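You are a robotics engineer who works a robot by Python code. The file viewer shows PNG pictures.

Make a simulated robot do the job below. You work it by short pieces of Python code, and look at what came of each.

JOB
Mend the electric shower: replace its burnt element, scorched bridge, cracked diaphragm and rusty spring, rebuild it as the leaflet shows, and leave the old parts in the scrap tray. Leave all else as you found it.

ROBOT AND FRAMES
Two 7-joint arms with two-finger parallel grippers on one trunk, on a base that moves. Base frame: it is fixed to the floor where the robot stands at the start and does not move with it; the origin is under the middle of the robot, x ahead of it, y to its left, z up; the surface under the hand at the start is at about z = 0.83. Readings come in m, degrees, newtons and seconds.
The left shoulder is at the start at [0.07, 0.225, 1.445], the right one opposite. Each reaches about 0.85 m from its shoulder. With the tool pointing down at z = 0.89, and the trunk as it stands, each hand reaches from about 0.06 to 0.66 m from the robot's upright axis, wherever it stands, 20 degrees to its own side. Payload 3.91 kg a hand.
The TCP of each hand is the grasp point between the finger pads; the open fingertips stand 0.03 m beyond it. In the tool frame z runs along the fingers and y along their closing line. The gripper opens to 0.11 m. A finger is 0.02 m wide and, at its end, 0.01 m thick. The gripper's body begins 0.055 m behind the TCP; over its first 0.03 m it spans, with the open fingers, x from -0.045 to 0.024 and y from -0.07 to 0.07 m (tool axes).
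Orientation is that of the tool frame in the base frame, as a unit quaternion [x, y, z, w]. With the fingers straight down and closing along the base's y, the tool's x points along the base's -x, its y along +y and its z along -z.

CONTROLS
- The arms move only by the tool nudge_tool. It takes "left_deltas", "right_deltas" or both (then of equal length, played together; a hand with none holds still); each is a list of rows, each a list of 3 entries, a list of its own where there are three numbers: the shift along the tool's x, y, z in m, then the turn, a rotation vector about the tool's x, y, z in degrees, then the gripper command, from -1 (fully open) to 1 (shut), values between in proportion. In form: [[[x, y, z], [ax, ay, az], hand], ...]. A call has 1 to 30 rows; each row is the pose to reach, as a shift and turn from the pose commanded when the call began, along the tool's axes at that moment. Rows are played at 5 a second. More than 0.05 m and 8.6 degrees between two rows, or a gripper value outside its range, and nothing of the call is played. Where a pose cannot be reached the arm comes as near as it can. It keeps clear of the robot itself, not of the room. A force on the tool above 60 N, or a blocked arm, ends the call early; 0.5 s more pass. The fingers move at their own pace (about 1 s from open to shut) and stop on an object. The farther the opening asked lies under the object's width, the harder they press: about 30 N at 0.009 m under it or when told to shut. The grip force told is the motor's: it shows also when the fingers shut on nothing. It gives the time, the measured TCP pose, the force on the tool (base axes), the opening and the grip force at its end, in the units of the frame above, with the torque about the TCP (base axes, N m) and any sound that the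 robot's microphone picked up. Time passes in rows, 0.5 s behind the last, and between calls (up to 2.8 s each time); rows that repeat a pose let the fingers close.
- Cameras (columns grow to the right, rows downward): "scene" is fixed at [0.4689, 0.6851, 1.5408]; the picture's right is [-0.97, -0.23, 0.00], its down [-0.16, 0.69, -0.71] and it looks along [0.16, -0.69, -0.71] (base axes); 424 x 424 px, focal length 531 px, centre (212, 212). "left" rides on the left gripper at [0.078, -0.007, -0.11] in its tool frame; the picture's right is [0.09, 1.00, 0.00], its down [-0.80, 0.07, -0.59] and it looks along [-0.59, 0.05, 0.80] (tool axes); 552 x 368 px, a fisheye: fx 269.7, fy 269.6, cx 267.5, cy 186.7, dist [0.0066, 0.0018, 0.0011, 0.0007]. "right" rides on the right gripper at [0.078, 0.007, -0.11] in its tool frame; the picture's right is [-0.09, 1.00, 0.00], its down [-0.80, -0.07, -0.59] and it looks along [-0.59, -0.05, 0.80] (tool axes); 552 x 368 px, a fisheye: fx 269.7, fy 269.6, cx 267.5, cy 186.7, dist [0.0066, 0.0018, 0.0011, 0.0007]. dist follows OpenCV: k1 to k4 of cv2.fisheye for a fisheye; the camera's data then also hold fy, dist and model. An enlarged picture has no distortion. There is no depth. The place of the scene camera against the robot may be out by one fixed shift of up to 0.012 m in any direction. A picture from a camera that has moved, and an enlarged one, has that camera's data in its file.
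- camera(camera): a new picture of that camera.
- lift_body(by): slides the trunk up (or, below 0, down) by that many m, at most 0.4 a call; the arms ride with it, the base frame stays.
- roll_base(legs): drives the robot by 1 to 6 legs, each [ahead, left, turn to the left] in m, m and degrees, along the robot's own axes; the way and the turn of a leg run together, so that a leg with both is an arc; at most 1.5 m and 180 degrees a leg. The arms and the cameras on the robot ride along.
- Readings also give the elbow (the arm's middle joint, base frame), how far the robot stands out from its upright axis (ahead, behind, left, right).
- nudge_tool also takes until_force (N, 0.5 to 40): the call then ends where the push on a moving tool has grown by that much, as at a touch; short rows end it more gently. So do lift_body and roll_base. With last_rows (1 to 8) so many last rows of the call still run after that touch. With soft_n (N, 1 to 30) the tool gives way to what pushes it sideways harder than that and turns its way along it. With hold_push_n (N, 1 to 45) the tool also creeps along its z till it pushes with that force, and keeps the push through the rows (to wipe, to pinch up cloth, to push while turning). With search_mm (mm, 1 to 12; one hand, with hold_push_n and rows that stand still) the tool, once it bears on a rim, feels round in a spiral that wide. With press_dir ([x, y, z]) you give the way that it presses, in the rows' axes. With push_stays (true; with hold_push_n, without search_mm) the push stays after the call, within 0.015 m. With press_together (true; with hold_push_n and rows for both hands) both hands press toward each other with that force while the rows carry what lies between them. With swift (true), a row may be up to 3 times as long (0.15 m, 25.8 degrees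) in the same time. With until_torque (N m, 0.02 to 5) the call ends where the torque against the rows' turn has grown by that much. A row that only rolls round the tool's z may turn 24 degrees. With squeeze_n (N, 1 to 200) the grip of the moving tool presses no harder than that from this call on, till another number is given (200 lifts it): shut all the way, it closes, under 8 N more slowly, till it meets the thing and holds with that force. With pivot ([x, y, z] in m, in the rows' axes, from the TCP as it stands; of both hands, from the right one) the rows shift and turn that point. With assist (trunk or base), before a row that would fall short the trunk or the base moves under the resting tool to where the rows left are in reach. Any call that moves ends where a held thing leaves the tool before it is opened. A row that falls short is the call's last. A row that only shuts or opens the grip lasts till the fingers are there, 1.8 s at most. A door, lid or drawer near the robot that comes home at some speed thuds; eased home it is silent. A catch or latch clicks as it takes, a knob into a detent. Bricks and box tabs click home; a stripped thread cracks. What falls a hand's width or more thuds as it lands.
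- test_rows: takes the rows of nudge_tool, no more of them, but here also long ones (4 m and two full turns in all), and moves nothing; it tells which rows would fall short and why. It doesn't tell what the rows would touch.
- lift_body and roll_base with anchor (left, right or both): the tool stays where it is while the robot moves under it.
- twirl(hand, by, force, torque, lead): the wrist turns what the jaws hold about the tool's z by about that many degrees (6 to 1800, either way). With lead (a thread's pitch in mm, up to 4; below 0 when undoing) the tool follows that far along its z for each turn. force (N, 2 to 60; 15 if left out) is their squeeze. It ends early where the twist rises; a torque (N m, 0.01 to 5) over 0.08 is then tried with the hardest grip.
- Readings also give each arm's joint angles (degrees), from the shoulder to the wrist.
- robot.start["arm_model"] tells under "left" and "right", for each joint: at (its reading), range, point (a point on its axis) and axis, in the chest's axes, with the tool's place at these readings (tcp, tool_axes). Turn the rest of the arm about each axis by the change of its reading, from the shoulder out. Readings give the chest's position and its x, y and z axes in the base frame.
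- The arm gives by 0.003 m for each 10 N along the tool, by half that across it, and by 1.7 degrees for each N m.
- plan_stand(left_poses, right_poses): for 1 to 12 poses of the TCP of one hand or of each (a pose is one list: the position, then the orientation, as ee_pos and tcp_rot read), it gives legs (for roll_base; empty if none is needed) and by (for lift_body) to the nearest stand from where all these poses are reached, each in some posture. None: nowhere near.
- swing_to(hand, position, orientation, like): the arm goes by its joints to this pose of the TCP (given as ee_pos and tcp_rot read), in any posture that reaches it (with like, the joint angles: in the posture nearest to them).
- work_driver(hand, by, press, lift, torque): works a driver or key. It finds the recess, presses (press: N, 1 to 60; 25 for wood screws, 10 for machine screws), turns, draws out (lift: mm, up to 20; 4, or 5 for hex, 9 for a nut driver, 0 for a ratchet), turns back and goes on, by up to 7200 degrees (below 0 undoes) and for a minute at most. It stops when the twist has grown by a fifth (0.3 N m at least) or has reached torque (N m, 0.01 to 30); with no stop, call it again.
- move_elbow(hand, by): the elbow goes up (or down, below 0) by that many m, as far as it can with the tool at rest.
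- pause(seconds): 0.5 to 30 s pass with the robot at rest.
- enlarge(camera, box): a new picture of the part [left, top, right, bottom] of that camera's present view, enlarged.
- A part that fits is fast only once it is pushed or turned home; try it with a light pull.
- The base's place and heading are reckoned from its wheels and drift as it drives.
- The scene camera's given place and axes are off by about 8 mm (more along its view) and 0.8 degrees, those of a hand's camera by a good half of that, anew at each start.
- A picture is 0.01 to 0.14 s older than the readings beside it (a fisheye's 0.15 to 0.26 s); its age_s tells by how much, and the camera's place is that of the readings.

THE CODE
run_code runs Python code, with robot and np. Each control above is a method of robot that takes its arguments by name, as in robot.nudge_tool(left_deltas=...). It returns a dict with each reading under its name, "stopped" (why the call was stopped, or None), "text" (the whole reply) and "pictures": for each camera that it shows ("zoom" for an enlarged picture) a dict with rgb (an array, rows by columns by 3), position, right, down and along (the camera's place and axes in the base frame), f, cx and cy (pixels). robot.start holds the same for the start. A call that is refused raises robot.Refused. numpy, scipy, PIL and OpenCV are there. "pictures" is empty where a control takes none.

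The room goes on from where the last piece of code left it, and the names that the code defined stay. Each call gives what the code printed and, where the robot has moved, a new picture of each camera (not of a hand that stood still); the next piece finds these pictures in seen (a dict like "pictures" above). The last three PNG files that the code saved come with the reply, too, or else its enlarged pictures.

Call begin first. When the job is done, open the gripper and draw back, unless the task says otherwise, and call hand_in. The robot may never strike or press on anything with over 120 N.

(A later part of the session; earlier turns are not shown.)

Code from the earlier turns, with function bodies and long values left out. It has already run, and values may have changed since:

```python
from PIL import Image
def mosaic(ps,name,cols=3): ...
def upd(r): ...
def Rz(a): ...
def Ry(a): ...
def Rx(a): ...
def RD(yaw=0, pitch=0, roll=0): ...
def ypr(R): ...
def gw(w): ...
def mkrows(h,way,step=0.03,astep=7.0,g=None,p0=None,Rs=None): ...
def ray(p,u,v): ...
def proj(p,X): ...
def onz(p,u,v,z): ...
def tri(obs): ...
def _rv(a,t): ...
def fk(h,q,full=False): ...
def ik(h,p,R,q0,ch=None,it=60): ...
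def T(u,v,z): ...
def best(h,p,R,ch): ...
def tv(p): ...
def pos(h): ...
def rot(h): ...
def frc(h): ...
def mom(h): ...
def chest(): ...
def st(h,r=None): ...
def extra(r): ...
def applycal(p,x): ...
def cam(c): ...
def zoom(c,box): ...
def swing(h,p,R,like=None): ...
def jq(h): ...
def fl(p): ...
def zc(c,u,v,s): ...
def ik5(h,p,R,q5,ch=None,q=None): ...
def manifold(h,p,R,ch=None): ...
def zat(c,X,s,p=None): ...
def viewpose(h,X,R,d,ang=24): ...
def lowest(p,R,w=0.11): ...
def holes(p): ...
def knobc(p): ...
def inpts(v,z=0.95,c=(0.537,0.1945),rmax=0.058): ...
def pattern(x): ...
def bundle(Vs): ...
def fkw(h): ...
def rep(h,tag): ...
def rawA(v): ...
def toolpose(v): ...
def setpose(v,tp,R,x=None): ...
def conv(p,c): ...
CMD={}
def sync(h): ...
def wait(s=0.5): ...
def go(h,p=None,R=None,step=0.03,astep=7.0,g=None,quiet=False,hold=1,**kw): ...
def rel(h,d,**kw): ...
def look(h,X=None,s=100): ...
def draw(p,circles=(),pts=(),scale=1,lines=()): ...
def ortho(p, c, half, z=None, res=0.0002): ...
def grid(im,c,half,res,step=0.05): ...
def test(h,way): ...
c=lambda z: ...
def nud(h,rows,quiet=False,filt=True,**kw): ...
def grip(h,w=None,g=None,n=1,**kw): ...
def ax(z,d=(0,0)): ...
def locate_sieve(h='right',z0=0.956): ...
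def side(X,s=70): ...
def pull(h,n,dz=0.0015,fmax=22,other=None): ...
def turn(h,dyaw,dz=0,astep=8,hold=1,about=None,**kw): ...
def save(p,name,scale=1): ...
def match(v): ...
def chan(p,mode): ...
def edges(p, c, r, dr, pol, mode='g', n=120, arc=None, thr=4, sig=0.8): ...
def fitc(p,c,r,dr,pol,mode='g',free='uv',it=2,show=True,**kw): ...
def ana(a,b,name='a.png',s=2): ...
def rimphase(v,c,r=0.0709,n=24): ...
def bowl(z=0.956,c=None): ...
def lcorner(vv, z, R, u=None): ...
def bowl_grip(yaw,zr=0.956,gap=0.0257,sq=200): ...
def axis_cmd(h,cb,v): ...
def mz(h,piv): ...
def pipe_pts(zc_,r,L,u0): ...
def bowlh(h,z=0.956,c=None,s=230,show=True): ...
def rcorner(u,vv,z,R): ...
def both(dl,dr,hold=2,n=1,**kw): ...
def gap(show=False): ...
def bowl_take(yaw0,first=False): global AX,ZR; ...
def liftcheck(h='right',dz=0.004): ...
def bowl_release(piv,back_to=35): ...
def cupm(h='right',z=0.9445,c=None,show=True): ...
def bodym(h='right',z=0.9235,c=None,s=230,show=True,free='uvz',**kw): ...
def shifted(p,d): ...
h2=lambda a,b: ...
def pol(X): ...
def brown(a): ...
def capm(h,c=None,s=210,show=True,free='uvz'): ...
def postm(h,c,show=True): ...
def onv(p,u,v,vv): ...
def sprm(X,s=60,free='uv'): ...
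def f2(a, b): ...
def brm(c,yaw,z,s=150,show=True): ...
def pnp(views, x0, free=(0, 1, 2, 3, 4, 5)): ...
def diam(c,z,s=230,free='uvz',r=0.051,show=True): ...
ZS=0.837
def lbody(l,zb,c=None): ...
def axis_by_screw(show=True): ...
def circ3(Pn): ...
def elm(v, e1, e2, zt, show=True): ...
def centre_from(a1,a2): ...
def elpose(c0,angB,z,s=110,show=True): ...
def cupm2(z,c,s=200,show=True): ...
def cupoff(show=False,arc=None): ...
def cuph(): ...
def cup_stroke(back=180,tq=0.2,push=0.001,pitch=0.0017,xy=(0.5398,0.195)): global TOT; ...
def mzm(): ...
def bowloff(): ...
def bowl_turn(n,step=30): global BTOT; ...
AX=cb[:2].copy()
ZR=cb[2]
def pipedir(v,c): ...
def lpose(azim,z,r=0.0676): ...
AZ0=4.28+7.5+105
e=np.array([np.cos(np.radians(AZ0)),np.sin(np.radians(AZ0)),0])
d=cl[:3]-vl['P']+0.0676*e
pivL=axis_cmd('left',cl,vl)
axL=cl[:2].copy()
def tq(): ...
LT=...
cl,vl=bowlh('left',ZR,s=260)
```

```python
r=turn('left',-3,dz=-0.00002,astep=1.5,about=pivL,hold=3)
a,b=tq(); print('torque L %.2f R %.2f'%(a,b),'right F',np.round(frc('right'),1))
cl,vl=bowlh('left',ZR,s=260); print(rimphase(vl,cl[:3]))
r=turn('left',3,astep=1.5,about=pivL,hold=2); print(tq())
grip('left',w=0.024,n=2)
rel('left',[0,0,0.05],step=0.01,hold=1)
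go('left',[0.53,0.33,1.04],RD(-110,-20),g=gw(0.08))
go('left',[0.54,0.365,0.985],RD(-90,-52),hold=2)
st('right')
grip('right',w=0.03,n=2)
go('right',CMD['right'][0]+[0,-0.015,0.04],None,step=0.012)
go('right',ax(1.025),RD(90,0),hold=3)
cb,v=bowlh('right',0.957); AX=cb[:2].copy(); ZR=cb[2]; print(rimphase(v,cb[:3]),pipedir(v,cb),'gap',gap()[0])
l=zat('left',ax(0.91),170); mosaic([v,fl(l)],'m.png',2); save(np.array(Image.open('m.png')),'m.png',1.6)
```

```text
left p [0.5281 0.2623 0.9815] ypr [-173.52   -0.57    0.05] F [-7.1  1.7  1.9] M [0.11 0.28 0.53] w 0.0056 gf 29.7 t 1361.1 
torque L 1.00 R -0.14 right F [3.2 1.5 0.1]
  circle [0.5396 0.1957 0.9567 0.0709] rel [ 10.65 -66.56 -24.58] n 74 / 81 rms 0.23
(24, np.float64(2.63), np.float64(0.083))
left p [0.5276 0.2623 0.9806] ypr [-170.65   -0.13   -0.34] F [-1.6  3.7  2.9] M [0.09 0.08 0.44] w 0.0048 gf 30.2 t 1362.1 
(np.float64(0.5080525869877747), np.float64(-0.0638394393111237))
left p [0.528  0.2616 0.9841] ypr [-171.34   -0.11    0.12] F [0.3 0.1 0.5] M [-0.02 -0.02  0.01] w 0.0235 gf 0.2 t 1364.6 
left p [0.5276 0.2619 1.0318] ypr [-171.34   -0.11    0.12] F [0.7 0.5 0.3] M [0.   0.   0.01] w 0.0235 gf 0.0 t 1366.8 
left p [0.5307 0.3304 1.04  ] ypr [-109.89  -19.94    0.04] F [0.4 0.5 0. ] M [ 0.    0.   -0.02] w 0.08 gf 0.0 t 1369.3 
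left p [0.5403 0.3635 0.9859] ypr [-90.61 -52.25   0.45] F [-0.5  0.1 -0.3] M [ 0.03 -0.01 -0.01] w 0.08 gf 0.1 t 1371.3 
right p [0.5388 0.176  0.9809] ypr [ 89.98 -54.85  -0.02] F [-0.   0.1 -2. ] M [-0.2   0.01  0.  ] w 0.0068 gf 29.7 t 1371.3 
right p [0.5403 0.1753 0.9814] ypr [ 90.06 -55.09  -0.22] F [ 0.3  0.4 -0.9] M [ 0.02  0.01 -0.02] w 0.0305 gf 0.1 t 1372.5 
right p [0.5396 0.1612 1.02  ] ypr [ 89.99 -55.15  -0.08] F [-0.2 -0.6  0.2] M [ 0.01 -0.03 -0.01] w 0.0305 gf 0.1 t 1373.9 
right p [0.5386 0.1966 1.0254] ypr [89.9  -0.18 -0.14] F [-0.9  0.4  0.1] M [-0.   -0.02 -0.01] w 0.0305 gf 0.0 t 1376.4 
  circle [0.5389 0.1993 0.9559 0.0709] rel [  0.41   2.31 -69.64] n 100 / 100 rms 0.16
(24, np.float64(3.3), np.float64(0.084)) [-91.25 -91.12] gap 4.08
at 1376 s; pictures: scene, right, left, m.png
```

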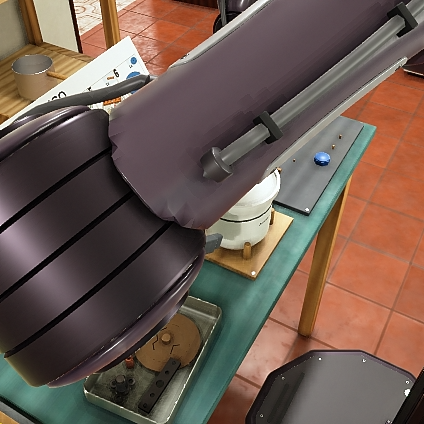

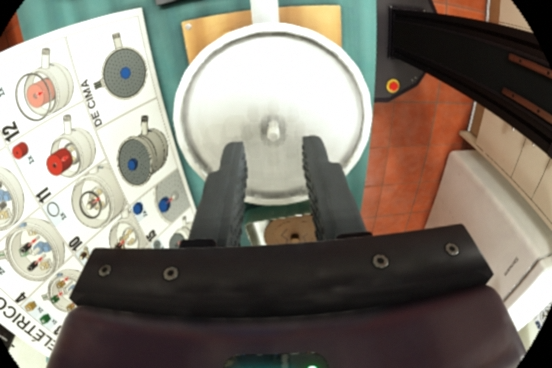

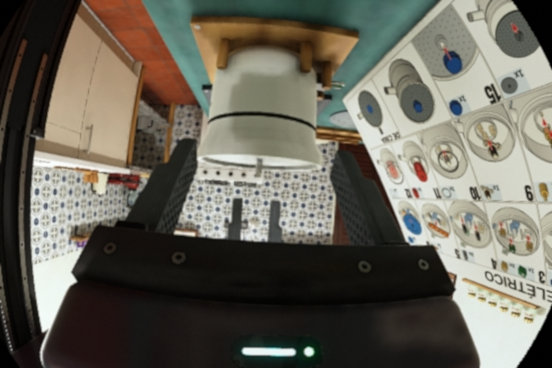

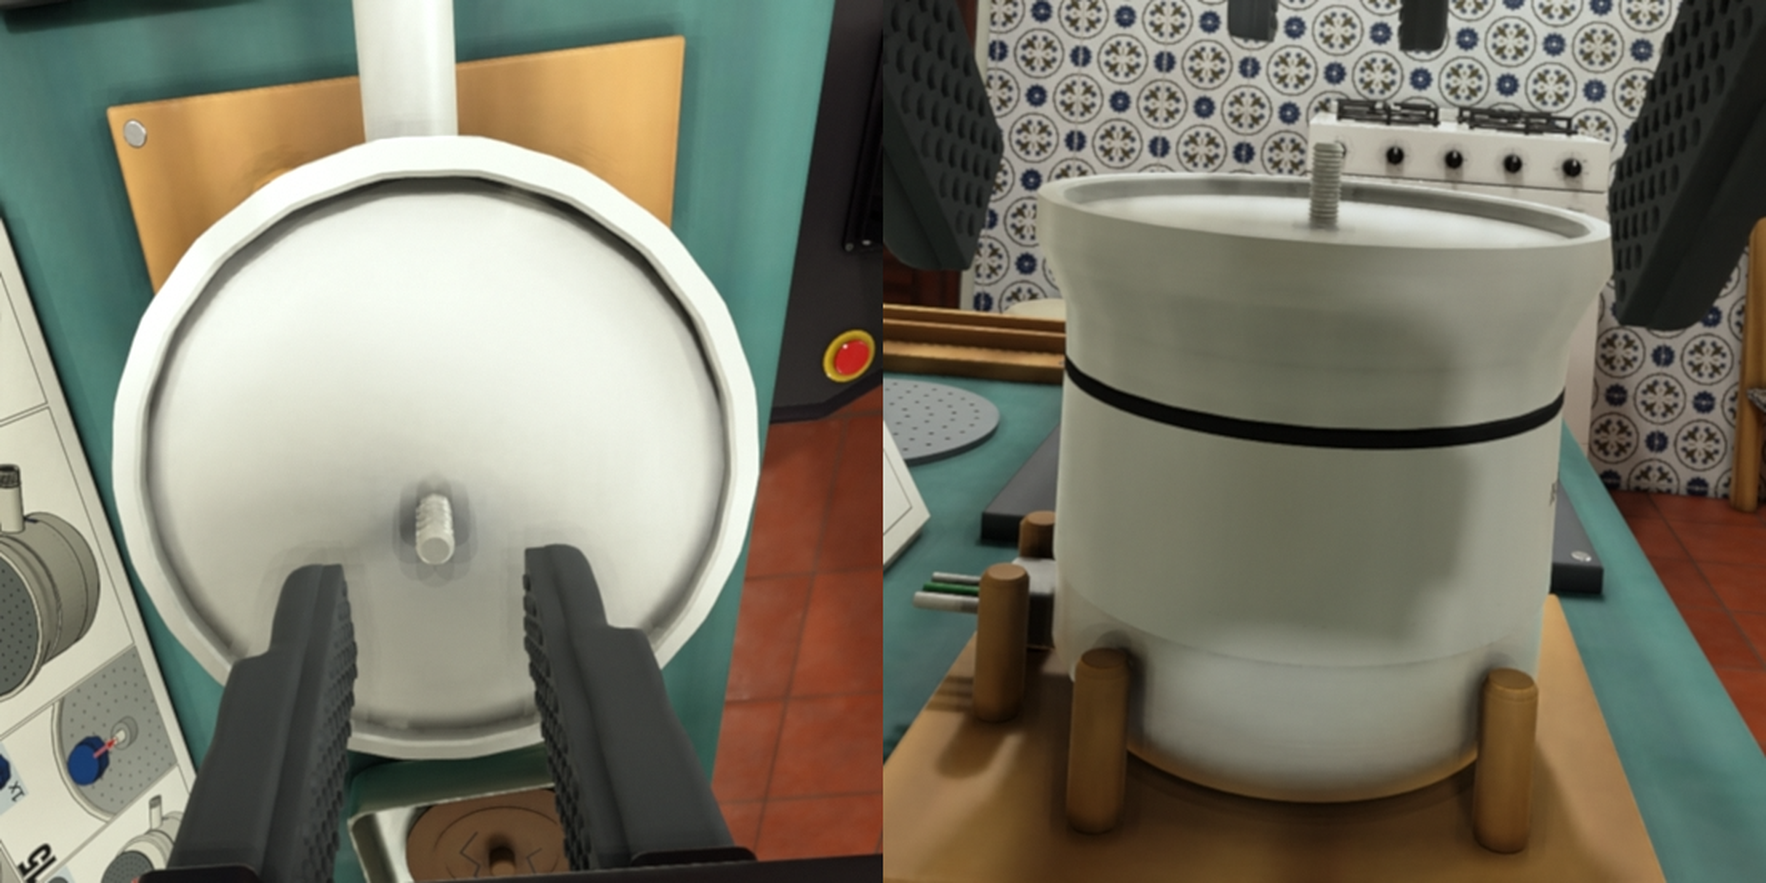

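```python
sA2=fitc(v,onz(v,135/1.6,133/1.6,ZS),0.003,0.0012,-1,'white',free='uvr'); print('axis-screw',cb[:3]-sA2[:3])
lt=zat('left',ax(0.955),150)
El=edges(lt,cb[:3],0.0709,0.012,0,'white',arc=[(60,120)],thr=2)
save(draw(lt,[(cb[:3],0.0709),(cb[:3],0.0645),([cb[0],cb[1],0.9165],0.0618)],[cb[:3]+[0,0,0.017]],2)[::-1,::-1],'l.png')
lb=zat('left',ax(0.85),130)
save(draw(lb,[([cb[0],cb[1],0.8705],0.0612)],[],2)[::-1,::-1],'b.png')
```

```text
circle [0.6186 0.1238 0.837  0.003 ] rel [  80.14  -73.2  -188.55] n 120 / 120 rms 0.11
axis-screw [-0.0797  0.0755  0.1189]
at 1376 s; pictures: l.png, b.png
```

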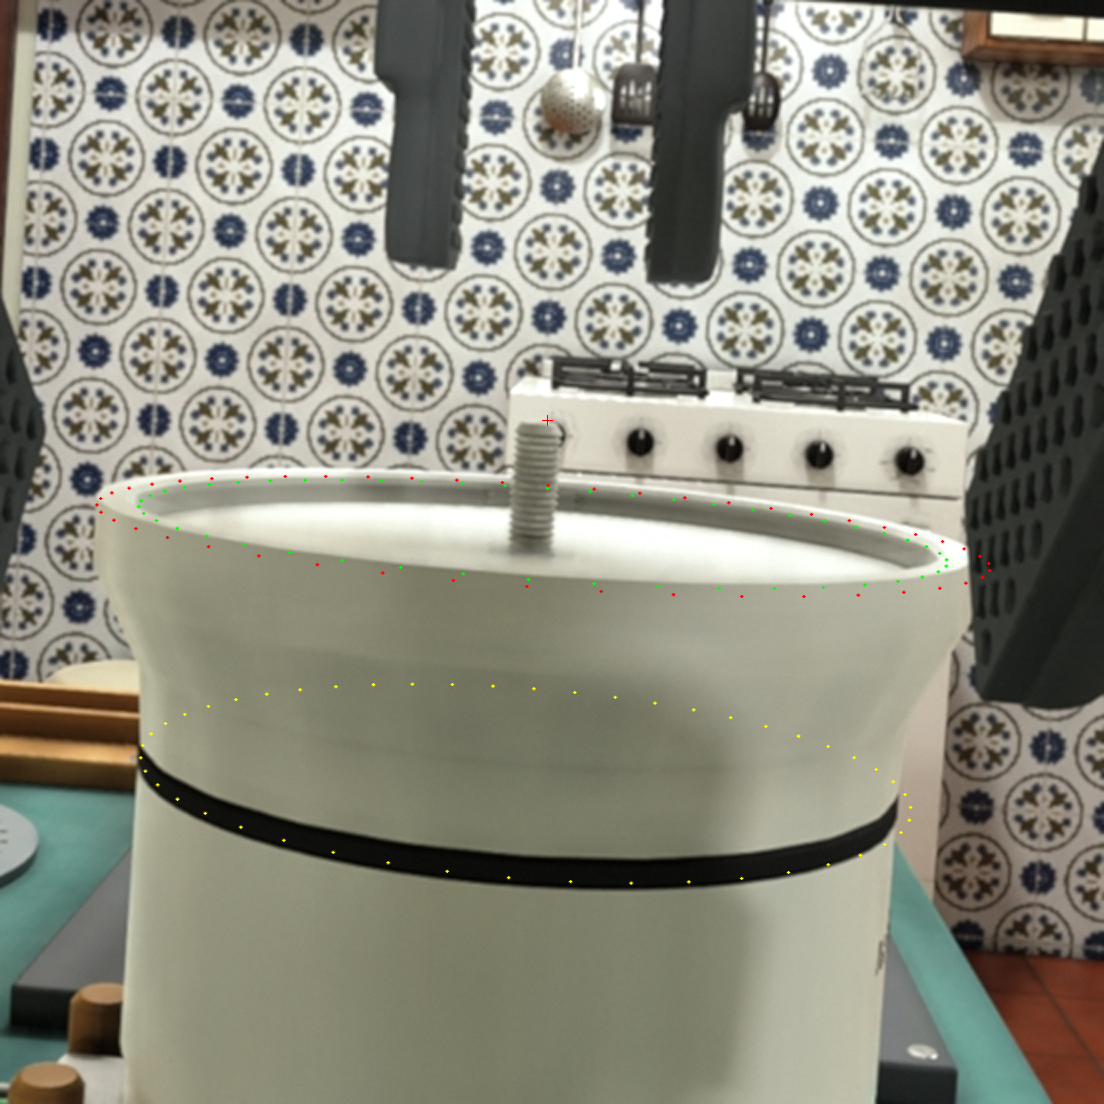

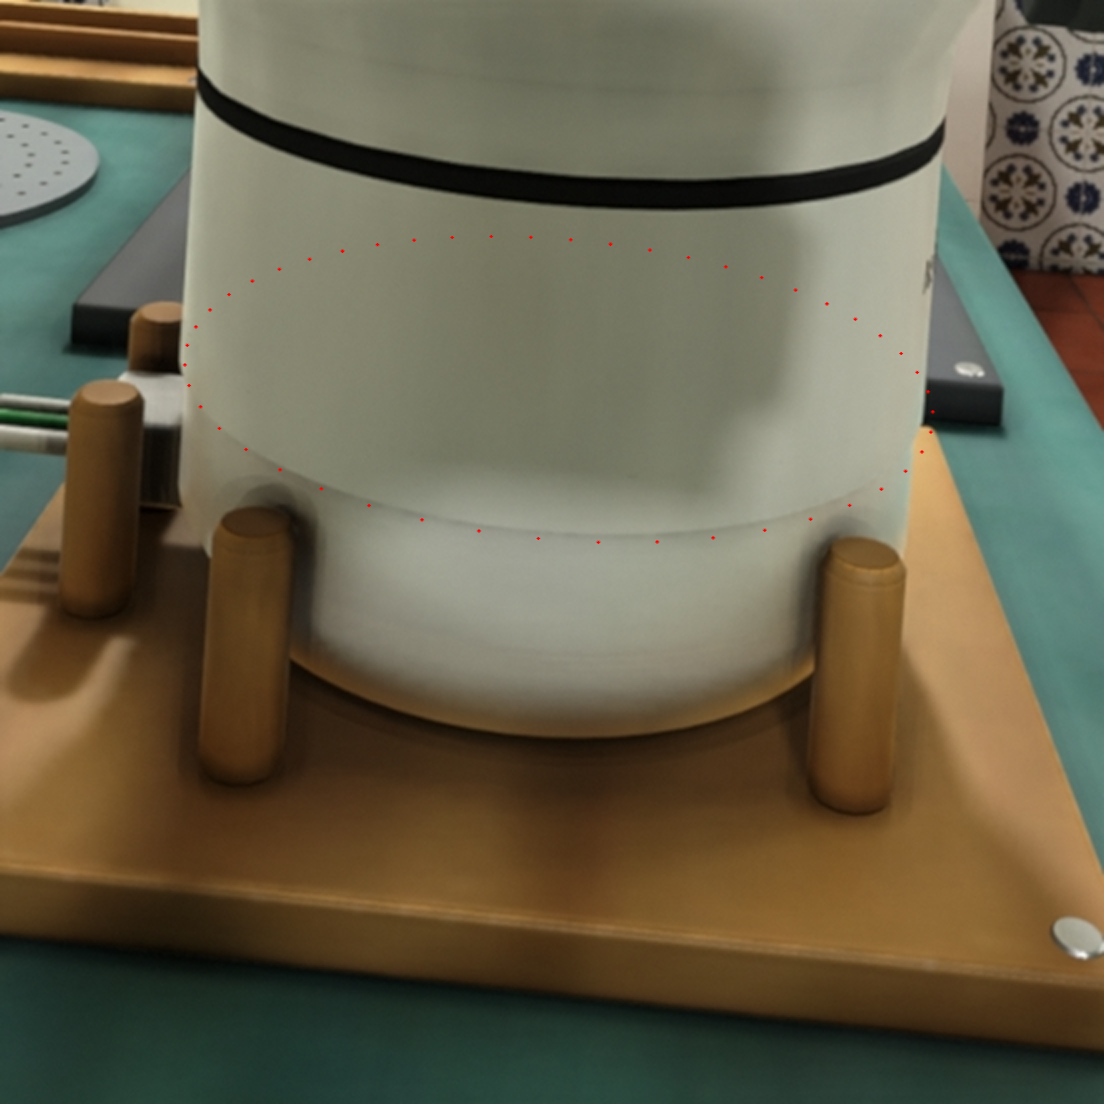

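```python
go('right',[0.58,0.02,1.03],RD(90,0),g=gw(0.036))
go('right',[0.745,-0.0196,1.02],RD(90,0))
go('right',[0.745,-0.0196,0.90],RD(90,0),hold=3)
vs=zat('right',[0.7445,-0.0196,0.829],260)
xs=fitc(vs,[0.7445,-0.0196,0.829],0.0625,0.005,-1,'white',free='uvr')
vh=zat('right',[xs[0],xs[1],0.837],70)
save(draw(vs,[(xs[:3],xs[3])],[],1),'a.png'); save(draw(vh,[([xs[0],xs[1],0.8375],0.01),([xs[0],xs[1],0.8375],0.0045)],[],2),'b.png')
```

```text
right p [0.5794 0.0197 1.0309] ypr [89.9  -0.16  0.02] F [-0.3 -0.2 -0.1] M [-0.01 -0.01  0.02] w 0.0356 gf 0.1 t 1378.6 
right p [ 0.7442 -0.0208  1.0218] ypr [89.9  -0.25 -0.05] F [ 0.6 -0.7  0. ] M [-0.04  0.01  0.  ] w 0.0356 gf 0.0 t 1380.5 
right p [ 0.7472 -0.0198  0.8995] ypr [90.15  0.16 -0.02] F [ 0.3 -0.2 -0.3] M [-0.02 -0.02 -0.01] w 0.0356 gf 0.1 t 1382.1 
  circle [ 0.7456 -0.0224  0.829   0.0626] rel [ -1.9   -2.25 -70.51] n 101 / 102 rms 0.05
at 1382 s; pictures: scene, right, a.png, b.png
```

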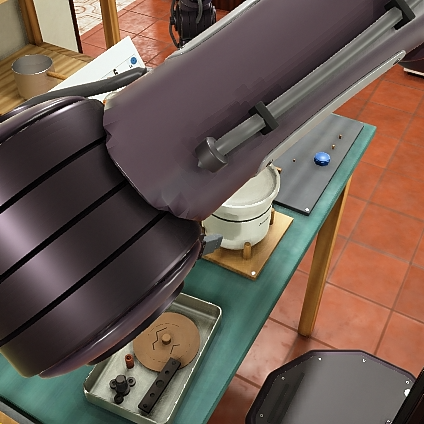

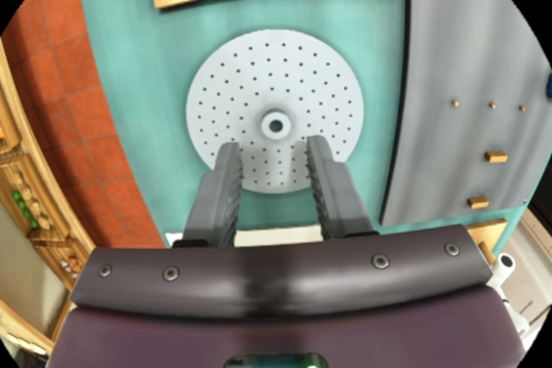

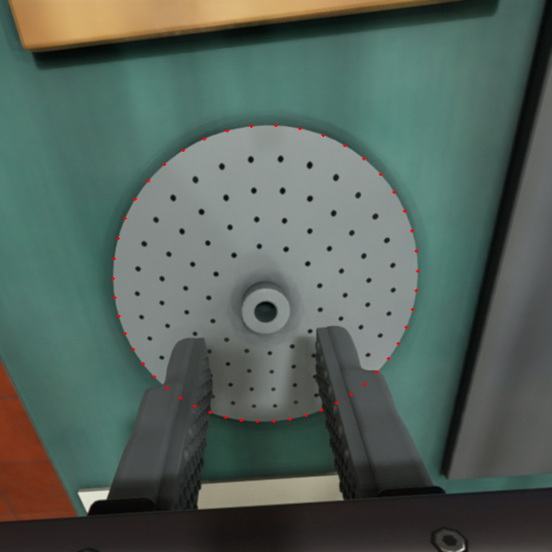

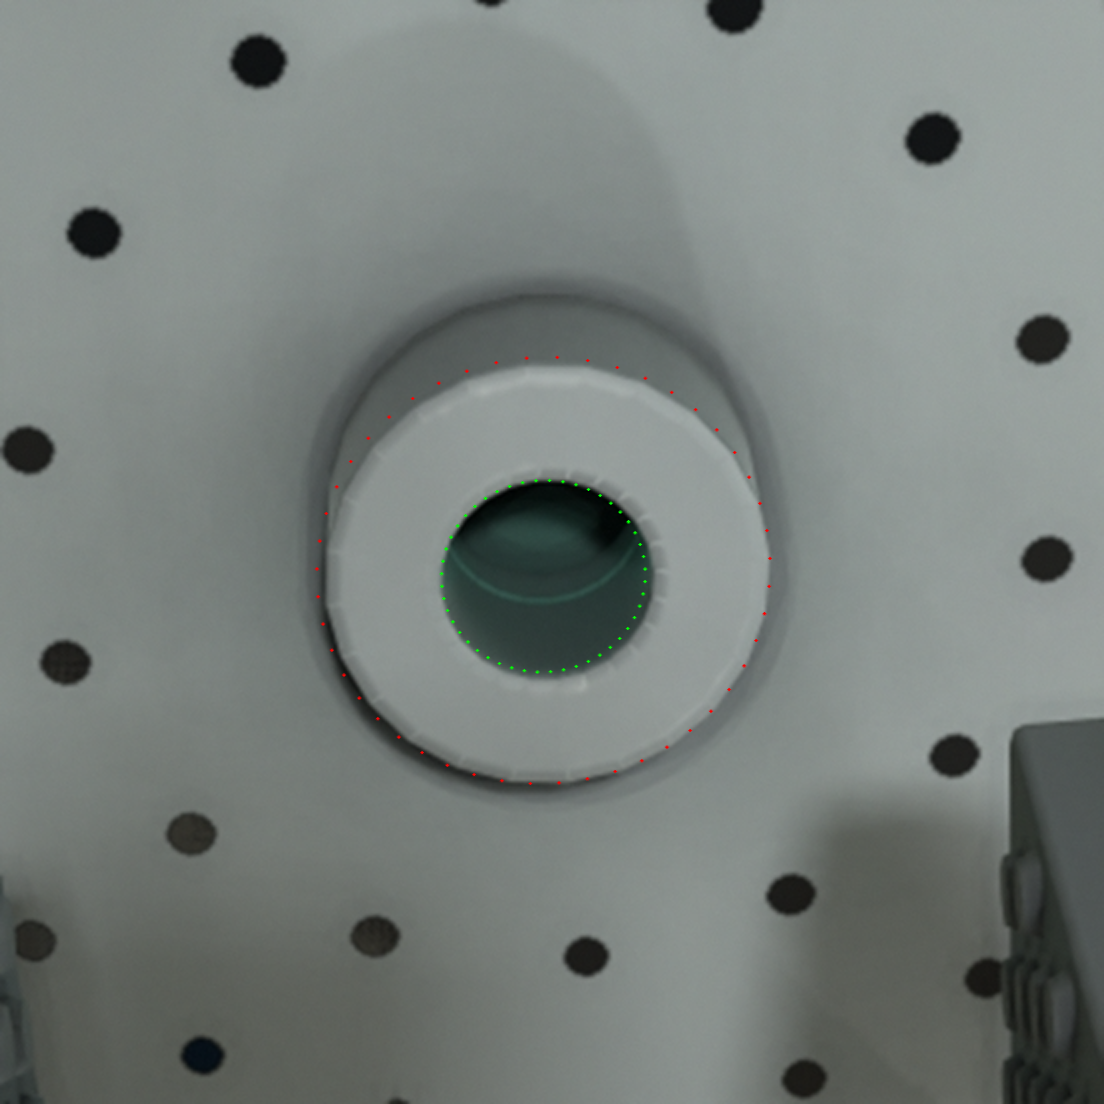

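```python
def sievem(c,z,s=300,free='uvr',r=0.0625,dr=0.004):
    v=zat('right',[c[0],c[1],z],s); x=fitc(v,[c[0],c[1],z],r,dr,-1,'white',free=free); return x,v
d=xs[:3]-vs['P']
rel('right',[d[0],d[1],-0.03],step=0.008,hold=3,g=gw(0.032))
xs,vs=sievem(xs,0.829); d=xs[:3]-vs['P']
rel('right',[d[0],d[1],-0.005],hold=2)
r=rel('right',[0,0,-0.012],step=0.0015,hold=1,until_force=2.5)
xs,vs=sievem(xs,0.829)
save(draw(vs,[(xs[:3],xs[3])],[],2),'b.png')
```

```text
right p [ 0.7434 -0.0222  0.869 ] ypr [90.15  0.18  0.14] F [0.1 0.1 0.9] M [ 0.01 -0.02  0.02] w 0.0327 gf 0.2 t 1384.2 
  circle [ 0.7442 -0.0219  0.829   0.0626] rel [  0.86   0.39 -40.33] n 99 / 102 rms 0.06
right p [ 0.7451 -0.0223  0.8647] ypr [90.15  0.18  0.14] F [0.4 0.3 0.1] M [0.02 0.02 0.  ] w 0.0327 gf 0.0 t 1384.9 
  >> stopped in row 9 (right hand): the force on the tool changed by as much as was asked; the commanded pose now lies on the row's line, as far along as the tool got
right p [ 0.7456 -0.0217  0.8534] ypr [90.15  0.18  0.14] F [-0.4  0.1 -0.3] M [ 0.01 -0.02  0.03] w 0.0327 gf 0.1 t 1387.3 STOP stopped in row 9 (right hand): the force on the tool changed by as much as was asked; the commanded pose now lies on the row's line, as far along as the tool got
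  circle [ 0.7457 -0.0219  0.829   0.0621] rel [  0.63   0.26 -24.84] n 99 / 99 rms 0.06
at 1387 s; pictures: scene, right, b.png
```

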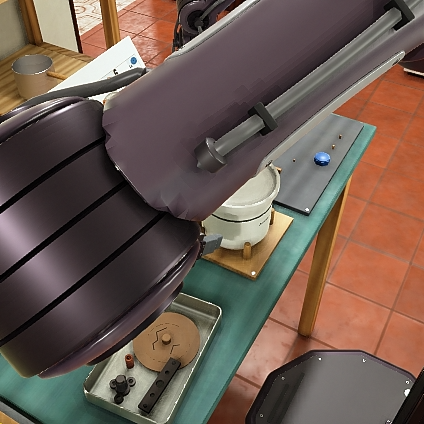

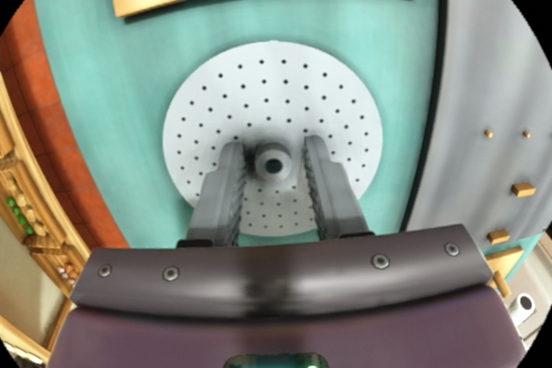

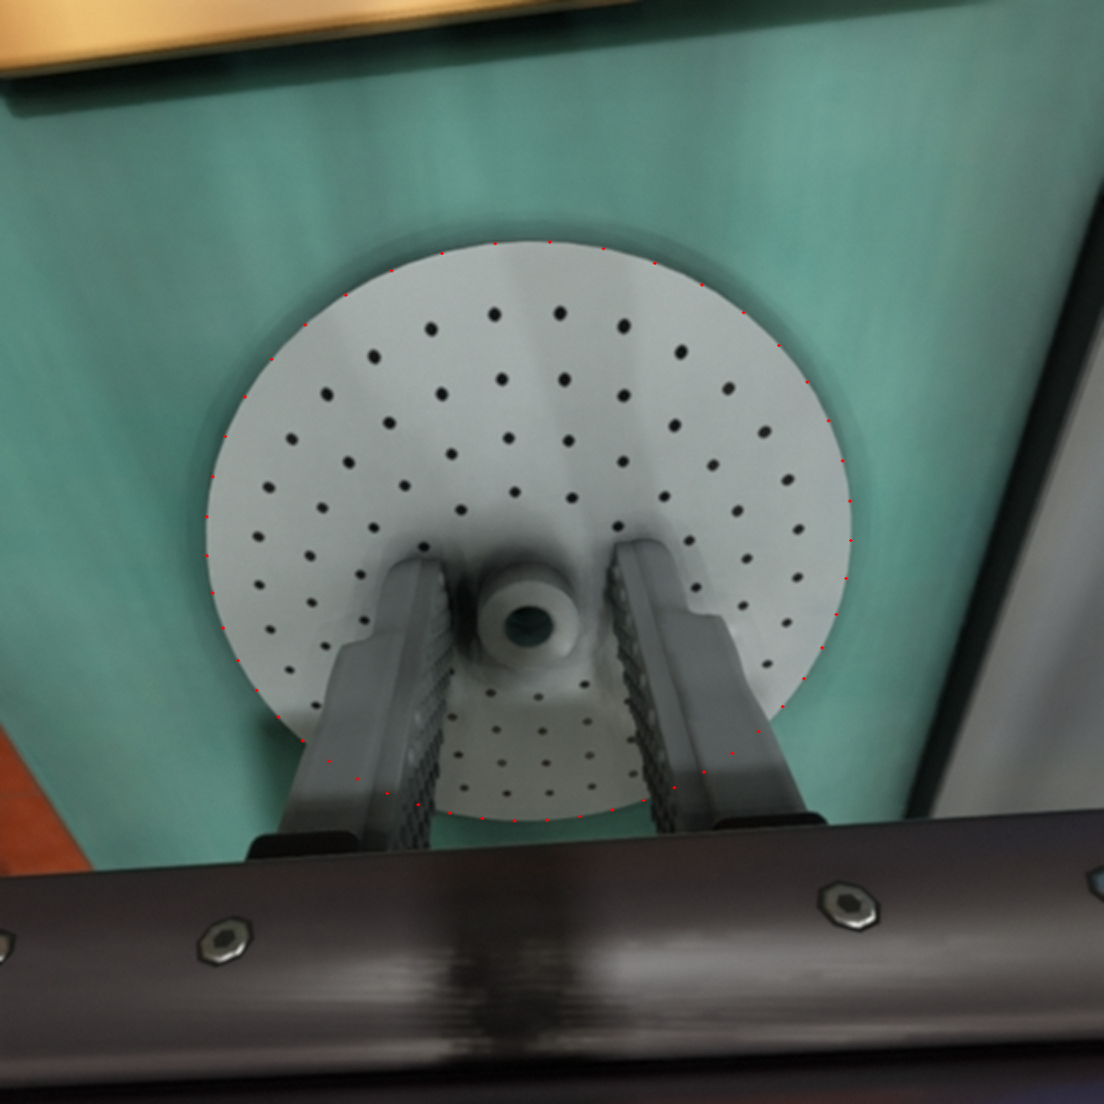

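```python
zs_=vs['P'][2]-0.0297
x0=onz(vs,*proj(vs,xs[:3]),zs_); xs=fitc(vs,x0,0.0644,0.002,-1,'white',free='uvr'); RS=xs[3]
d=xs[:3]-vs['P']
rel('right',[0,0,0.0012],hold=1)
rel('right',[d[0],d[1],0],hold=3)
xs,vs=sievem(xs,xs[2],free='uvz',r=RS,dr=0.003)
d=xs[:3]-vs['P']
if np.linalg.norm(d[:2])>0.0008 or d[2]<-0.032: rel('right',[d[0]*0.8,d[1]*0.8,min(0,d[2]+0.031)],hold=2)
grip('right',g=1,n=2,squeeze_n=200); wait(0.6); st('right')
rel('right',[0,0,0.03],step=0.006,hold=3)
p=cam('right'); xs,vs=sievem(p['P'],p['P'][2]-0.031,free='uvz',r=RS,dr=0.003)
ST=vs['R'].T@(xs[:3]-vs['P']); print(ST*1000)
save(draw(vs,[(xs[:3],xs[3]),(xs[:3]+[0,0,0.0085],0.0047)],[],2),'b.png')
```

```text
circle [ 0.7459 -0.0191  0.8241  0.0645] rel [  0.76   3.06 -29.7 ] n 99 / 99 rms 0.08
right p [ 0.7454 -0.0221  0.8555] ypr [90.15  0.18  0.14] F [-0.1  1.4 -0.1] M [0.01 0.   0.01] w 0.0327 gf 0.1 t 1388.4 
right p [ 0.7459 -0.0195  0.8548] ypr [90.15  0.18  0.14] F [0.4 0.5 0.2] M [-0.   -0.02 -0.01] w 0.0327 gf 0.1 t 1389.3 
  circle [ 0.7461 -0.0194  0.824   0.0645] rel [  0.01   0.31 -31.26] n 100 / 100 rms 0.08
right p [ 0.7454 -0.0191  0.8552] ypr [89.99  0.21  0.3 ] F [0.1 0.9 0.1] M [ 0.02 -0.   -0.01] w 0.019 gf 29.9 t 1390.3 
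right p [ 0.7455 -0.0189  0.8552] ypr [89.99  0.21  0.3 ] F [-0.1 -0.  -0.3] M [-0.04  0.02 -0.01] w 0.019 gf 29.4 t 1390.9 
right p [ 0.7447 -0.0189  0.8859] ypr [89.99  0.27  0.21] F [ 0.2  1.3 -0.2] M [ 0.04 -0.02  0.01] w 0.019 gf 29.6 t 1392.6 
  circle [ 0.7445 -0.0187  0.8548  0.0645] rel [  0.16   0.13 -31.03] n 100 / 100 rms 0.07
[-0.2893 -0.2996 31.0247]
at 1393 s; pictures: scene, right, b.png
```

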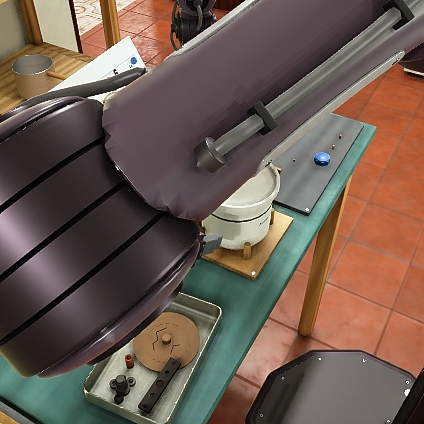

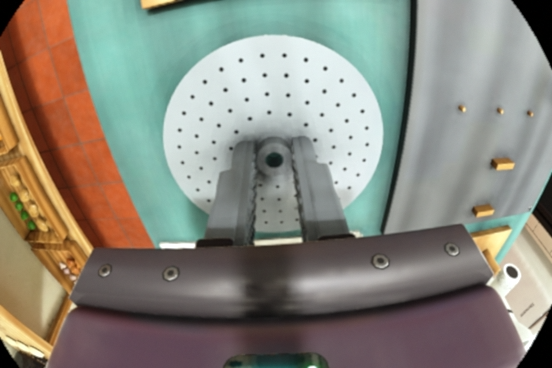

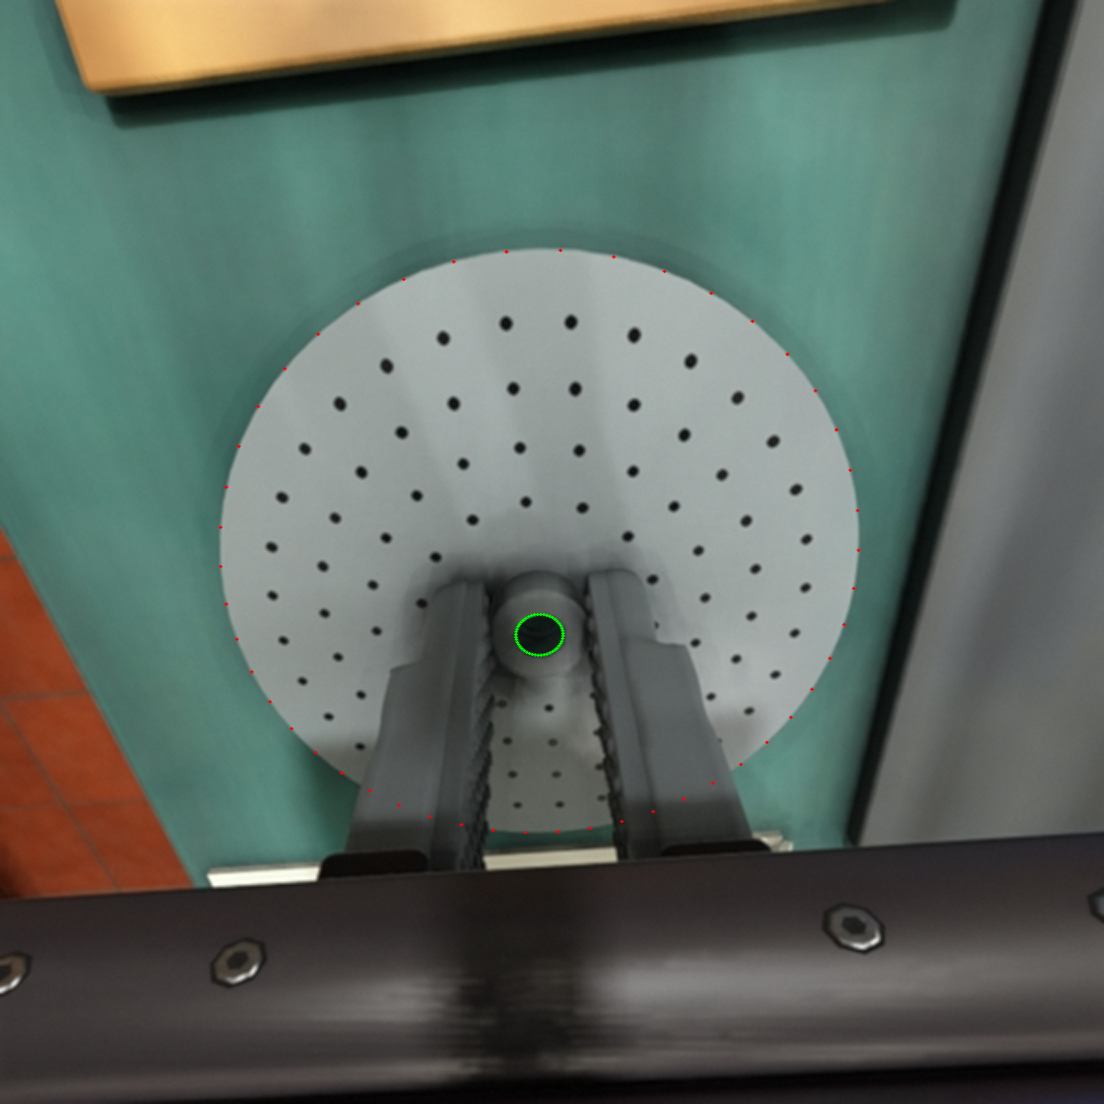

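```python
go('right',[0.735,-0.025,1.04],RD(90,0),step=0.02)
go('right',[0.55,-0.02,1.04],RD(90,0),step=0.022)
go('right',ax(1.04,(0,-0.002)),RD(90,0),step=0.022)
go('right',ax(1.014,(0,-0.002)),RD(90,0),step=0.008,hold=3,until_force=3)
OFFA=cb[:3]-sA2[:3]
def sieveoff():
    an,z=axis_by_screw(False)
    d=(an-z['P'])-z['R']@ST; print('axis-sieve (screw)',np.round(d*1000,2))
    v=zat('right',ax(0.96),330); x=fitc(v,[v['P'][0]+d[0],v['P'][1]+d[1],ZR],0.0709,0.002,-1,'white',free='uv',arc=[(-125,-100),(-80,-55)],show=False)
    d2=x[:3]-(v['P']+v['R']@ST); print('axis-sieve (rim)',np.round(d2*1000,2)); return d,d2,v,x
d,d2,v,x=sieveoff()
l=zat('left',ax(0.975),70); save(fl(l),'l.png',2); save(draw(v,[(x[:3],x[3])],[],2),'b.png')
```

```text
right p [ 0.7361 -0.0259  1.0409] ypr [90.06  0.12 -0.34] F [-0.2  0.4  0.3] M [ 0.01  0.02 -0.03] w 0.019 gf 30.9 t 1395.2 
right p [ 0.5472 -0.0212  1.0405] ypr [90.15 -0.23  0.11] F [-0.3  0.   0.4] M [0.01 0.01 0.01] w 0.019 gf 30.6 t 1397.6 
right p [0.5388 0.1979 1.0407] ypr [90.15 -0.23  0.11] F [-0.3  0.7 -1.7] M [-0.05 -0.05  0.04] w 0.019 gf 29.5 t 1400.2 
right p [0.5384 0.1989 1.015 ] ypr [90.15 -0.07  0.09] F [-0.2 -0.1 -1.8] M [ 0.02 -0.02 -0.03] w 0.019 gf 30.1 t 1402.0 
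axis-sieve (screw) [ -0.11  -1.05 -27.63]
axis-sieve (rim) [  0.2   -1.18 -27.63]
at 1402 s; pictures: scene, right, l.png, b.png
```

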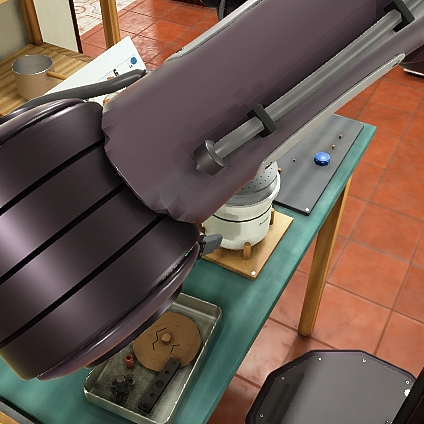

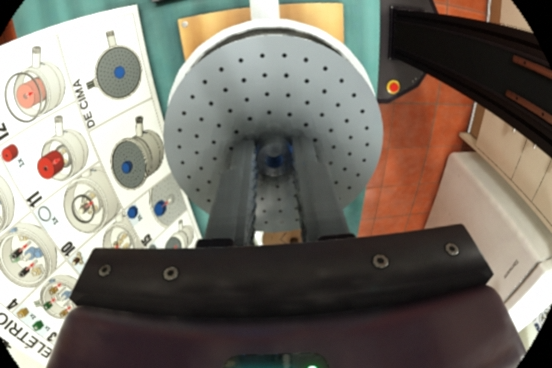

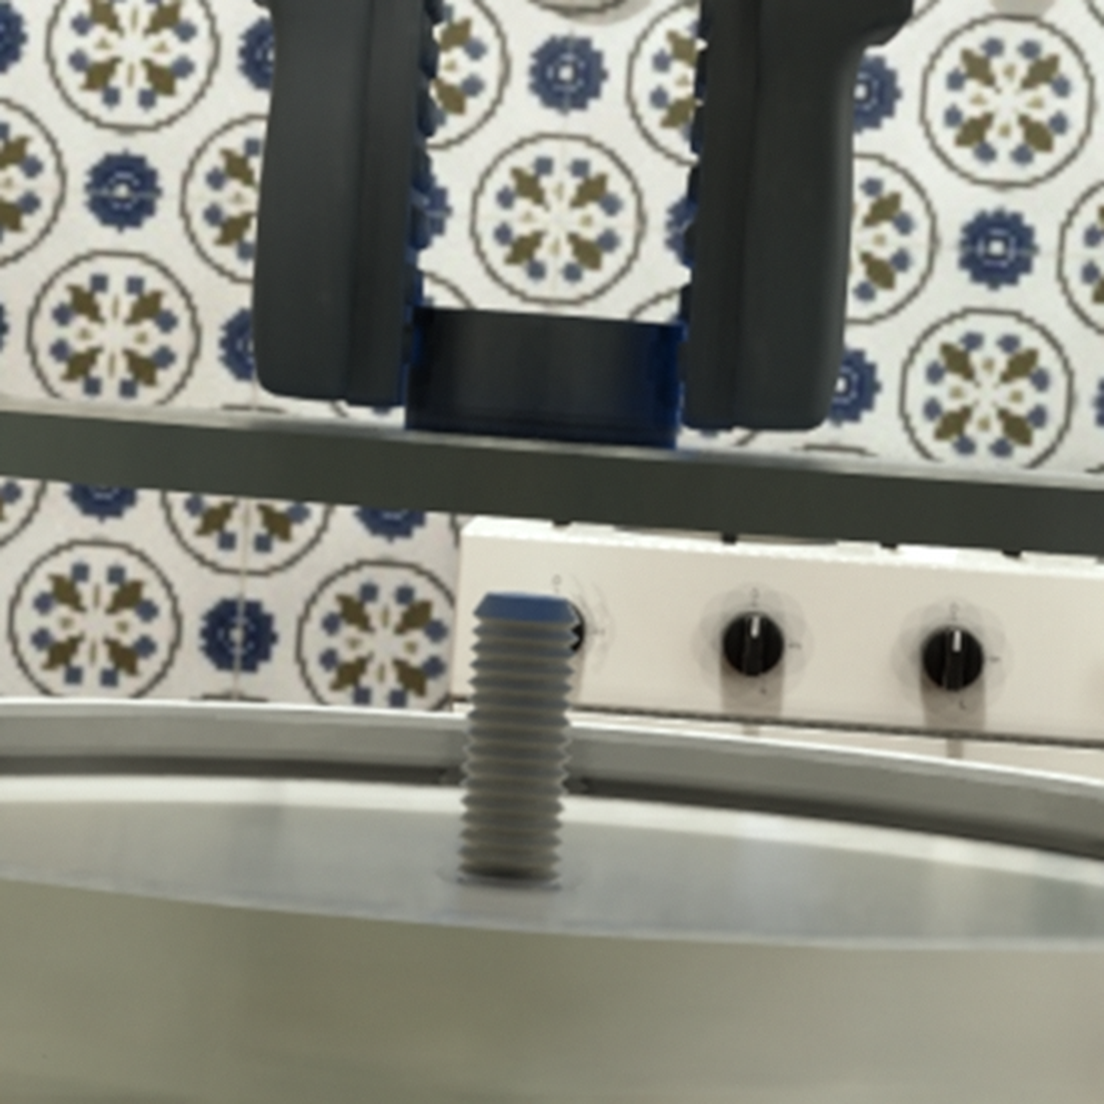

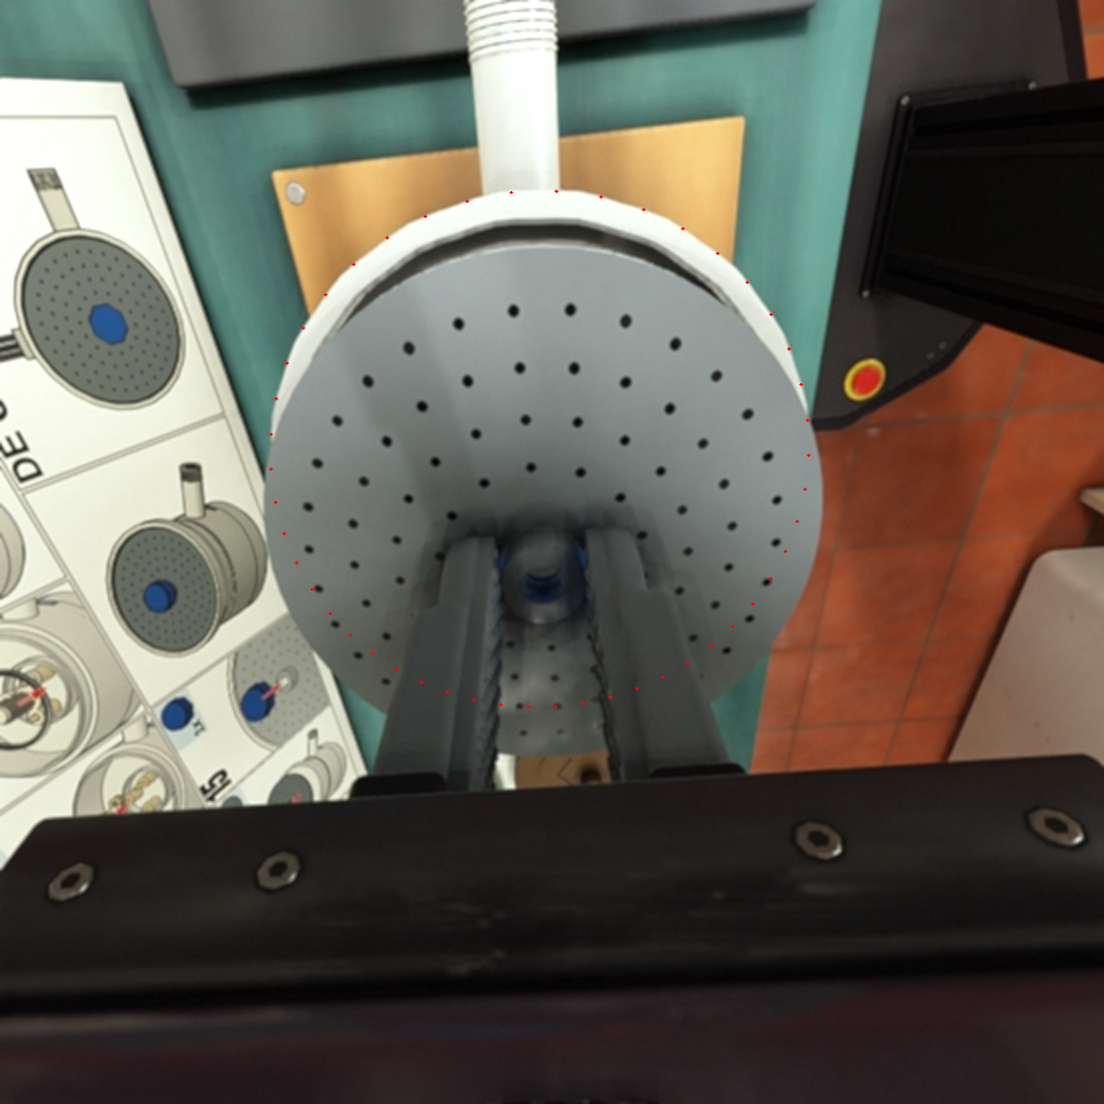

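```python
rel('right',[0,-0.0011,-0.004],step=0.002,hold=3,until_force=2.5)
d,d2,v,x=sieveoff()
dd=(d+d2)/2
r=rel('right',[dd[0]*0.8,dd[1]*0.8,-0.001],hold=1)
r=rel('right',[0,0,-0.017],step=0.0015,hold=3,until_force=2.5)
d,d2,v,x=sieveoff()
l=zat('left',ax(0.96),140); save(fl(l),'l.png',1); save(v,'b.png',2)
```

```text
right p [0.5387 0.1972 1.0117] ypr [89.58  0.    0.  ] F [ 0.3 -0.5 -0.1] M [0.02 0.01 0.  ] w 0.019 gf 30.0 t 1403.3 
axis-sieve (screw) [  0.44   0.58 -24.15]
axis-sieve (rim) [  0.59   0.39 -24.15]
right p [0.5395 0.1981 1.0092] ypr [89.58  0.02  0.16] F [-0.   0.1 -0.7] M [0.01 0.01 0.03] w 0.019 gf 30.3 t 1403.9 
right p [0.54   0.1973 0.9922] ypr [89.58  0.02  0.16] F [ 0.2  0.4 -1. ] M [-0.   -0.02  0.  ] w 0.019 gf 29.8 t 1407.1 
axis-sieve (screw) [-0.75  0.09 -5.72]
axis-sieve (rim) [-0.12 -0.15 -5.72]
at 1407 s; pictures: scene, right, l.png, b.png
```

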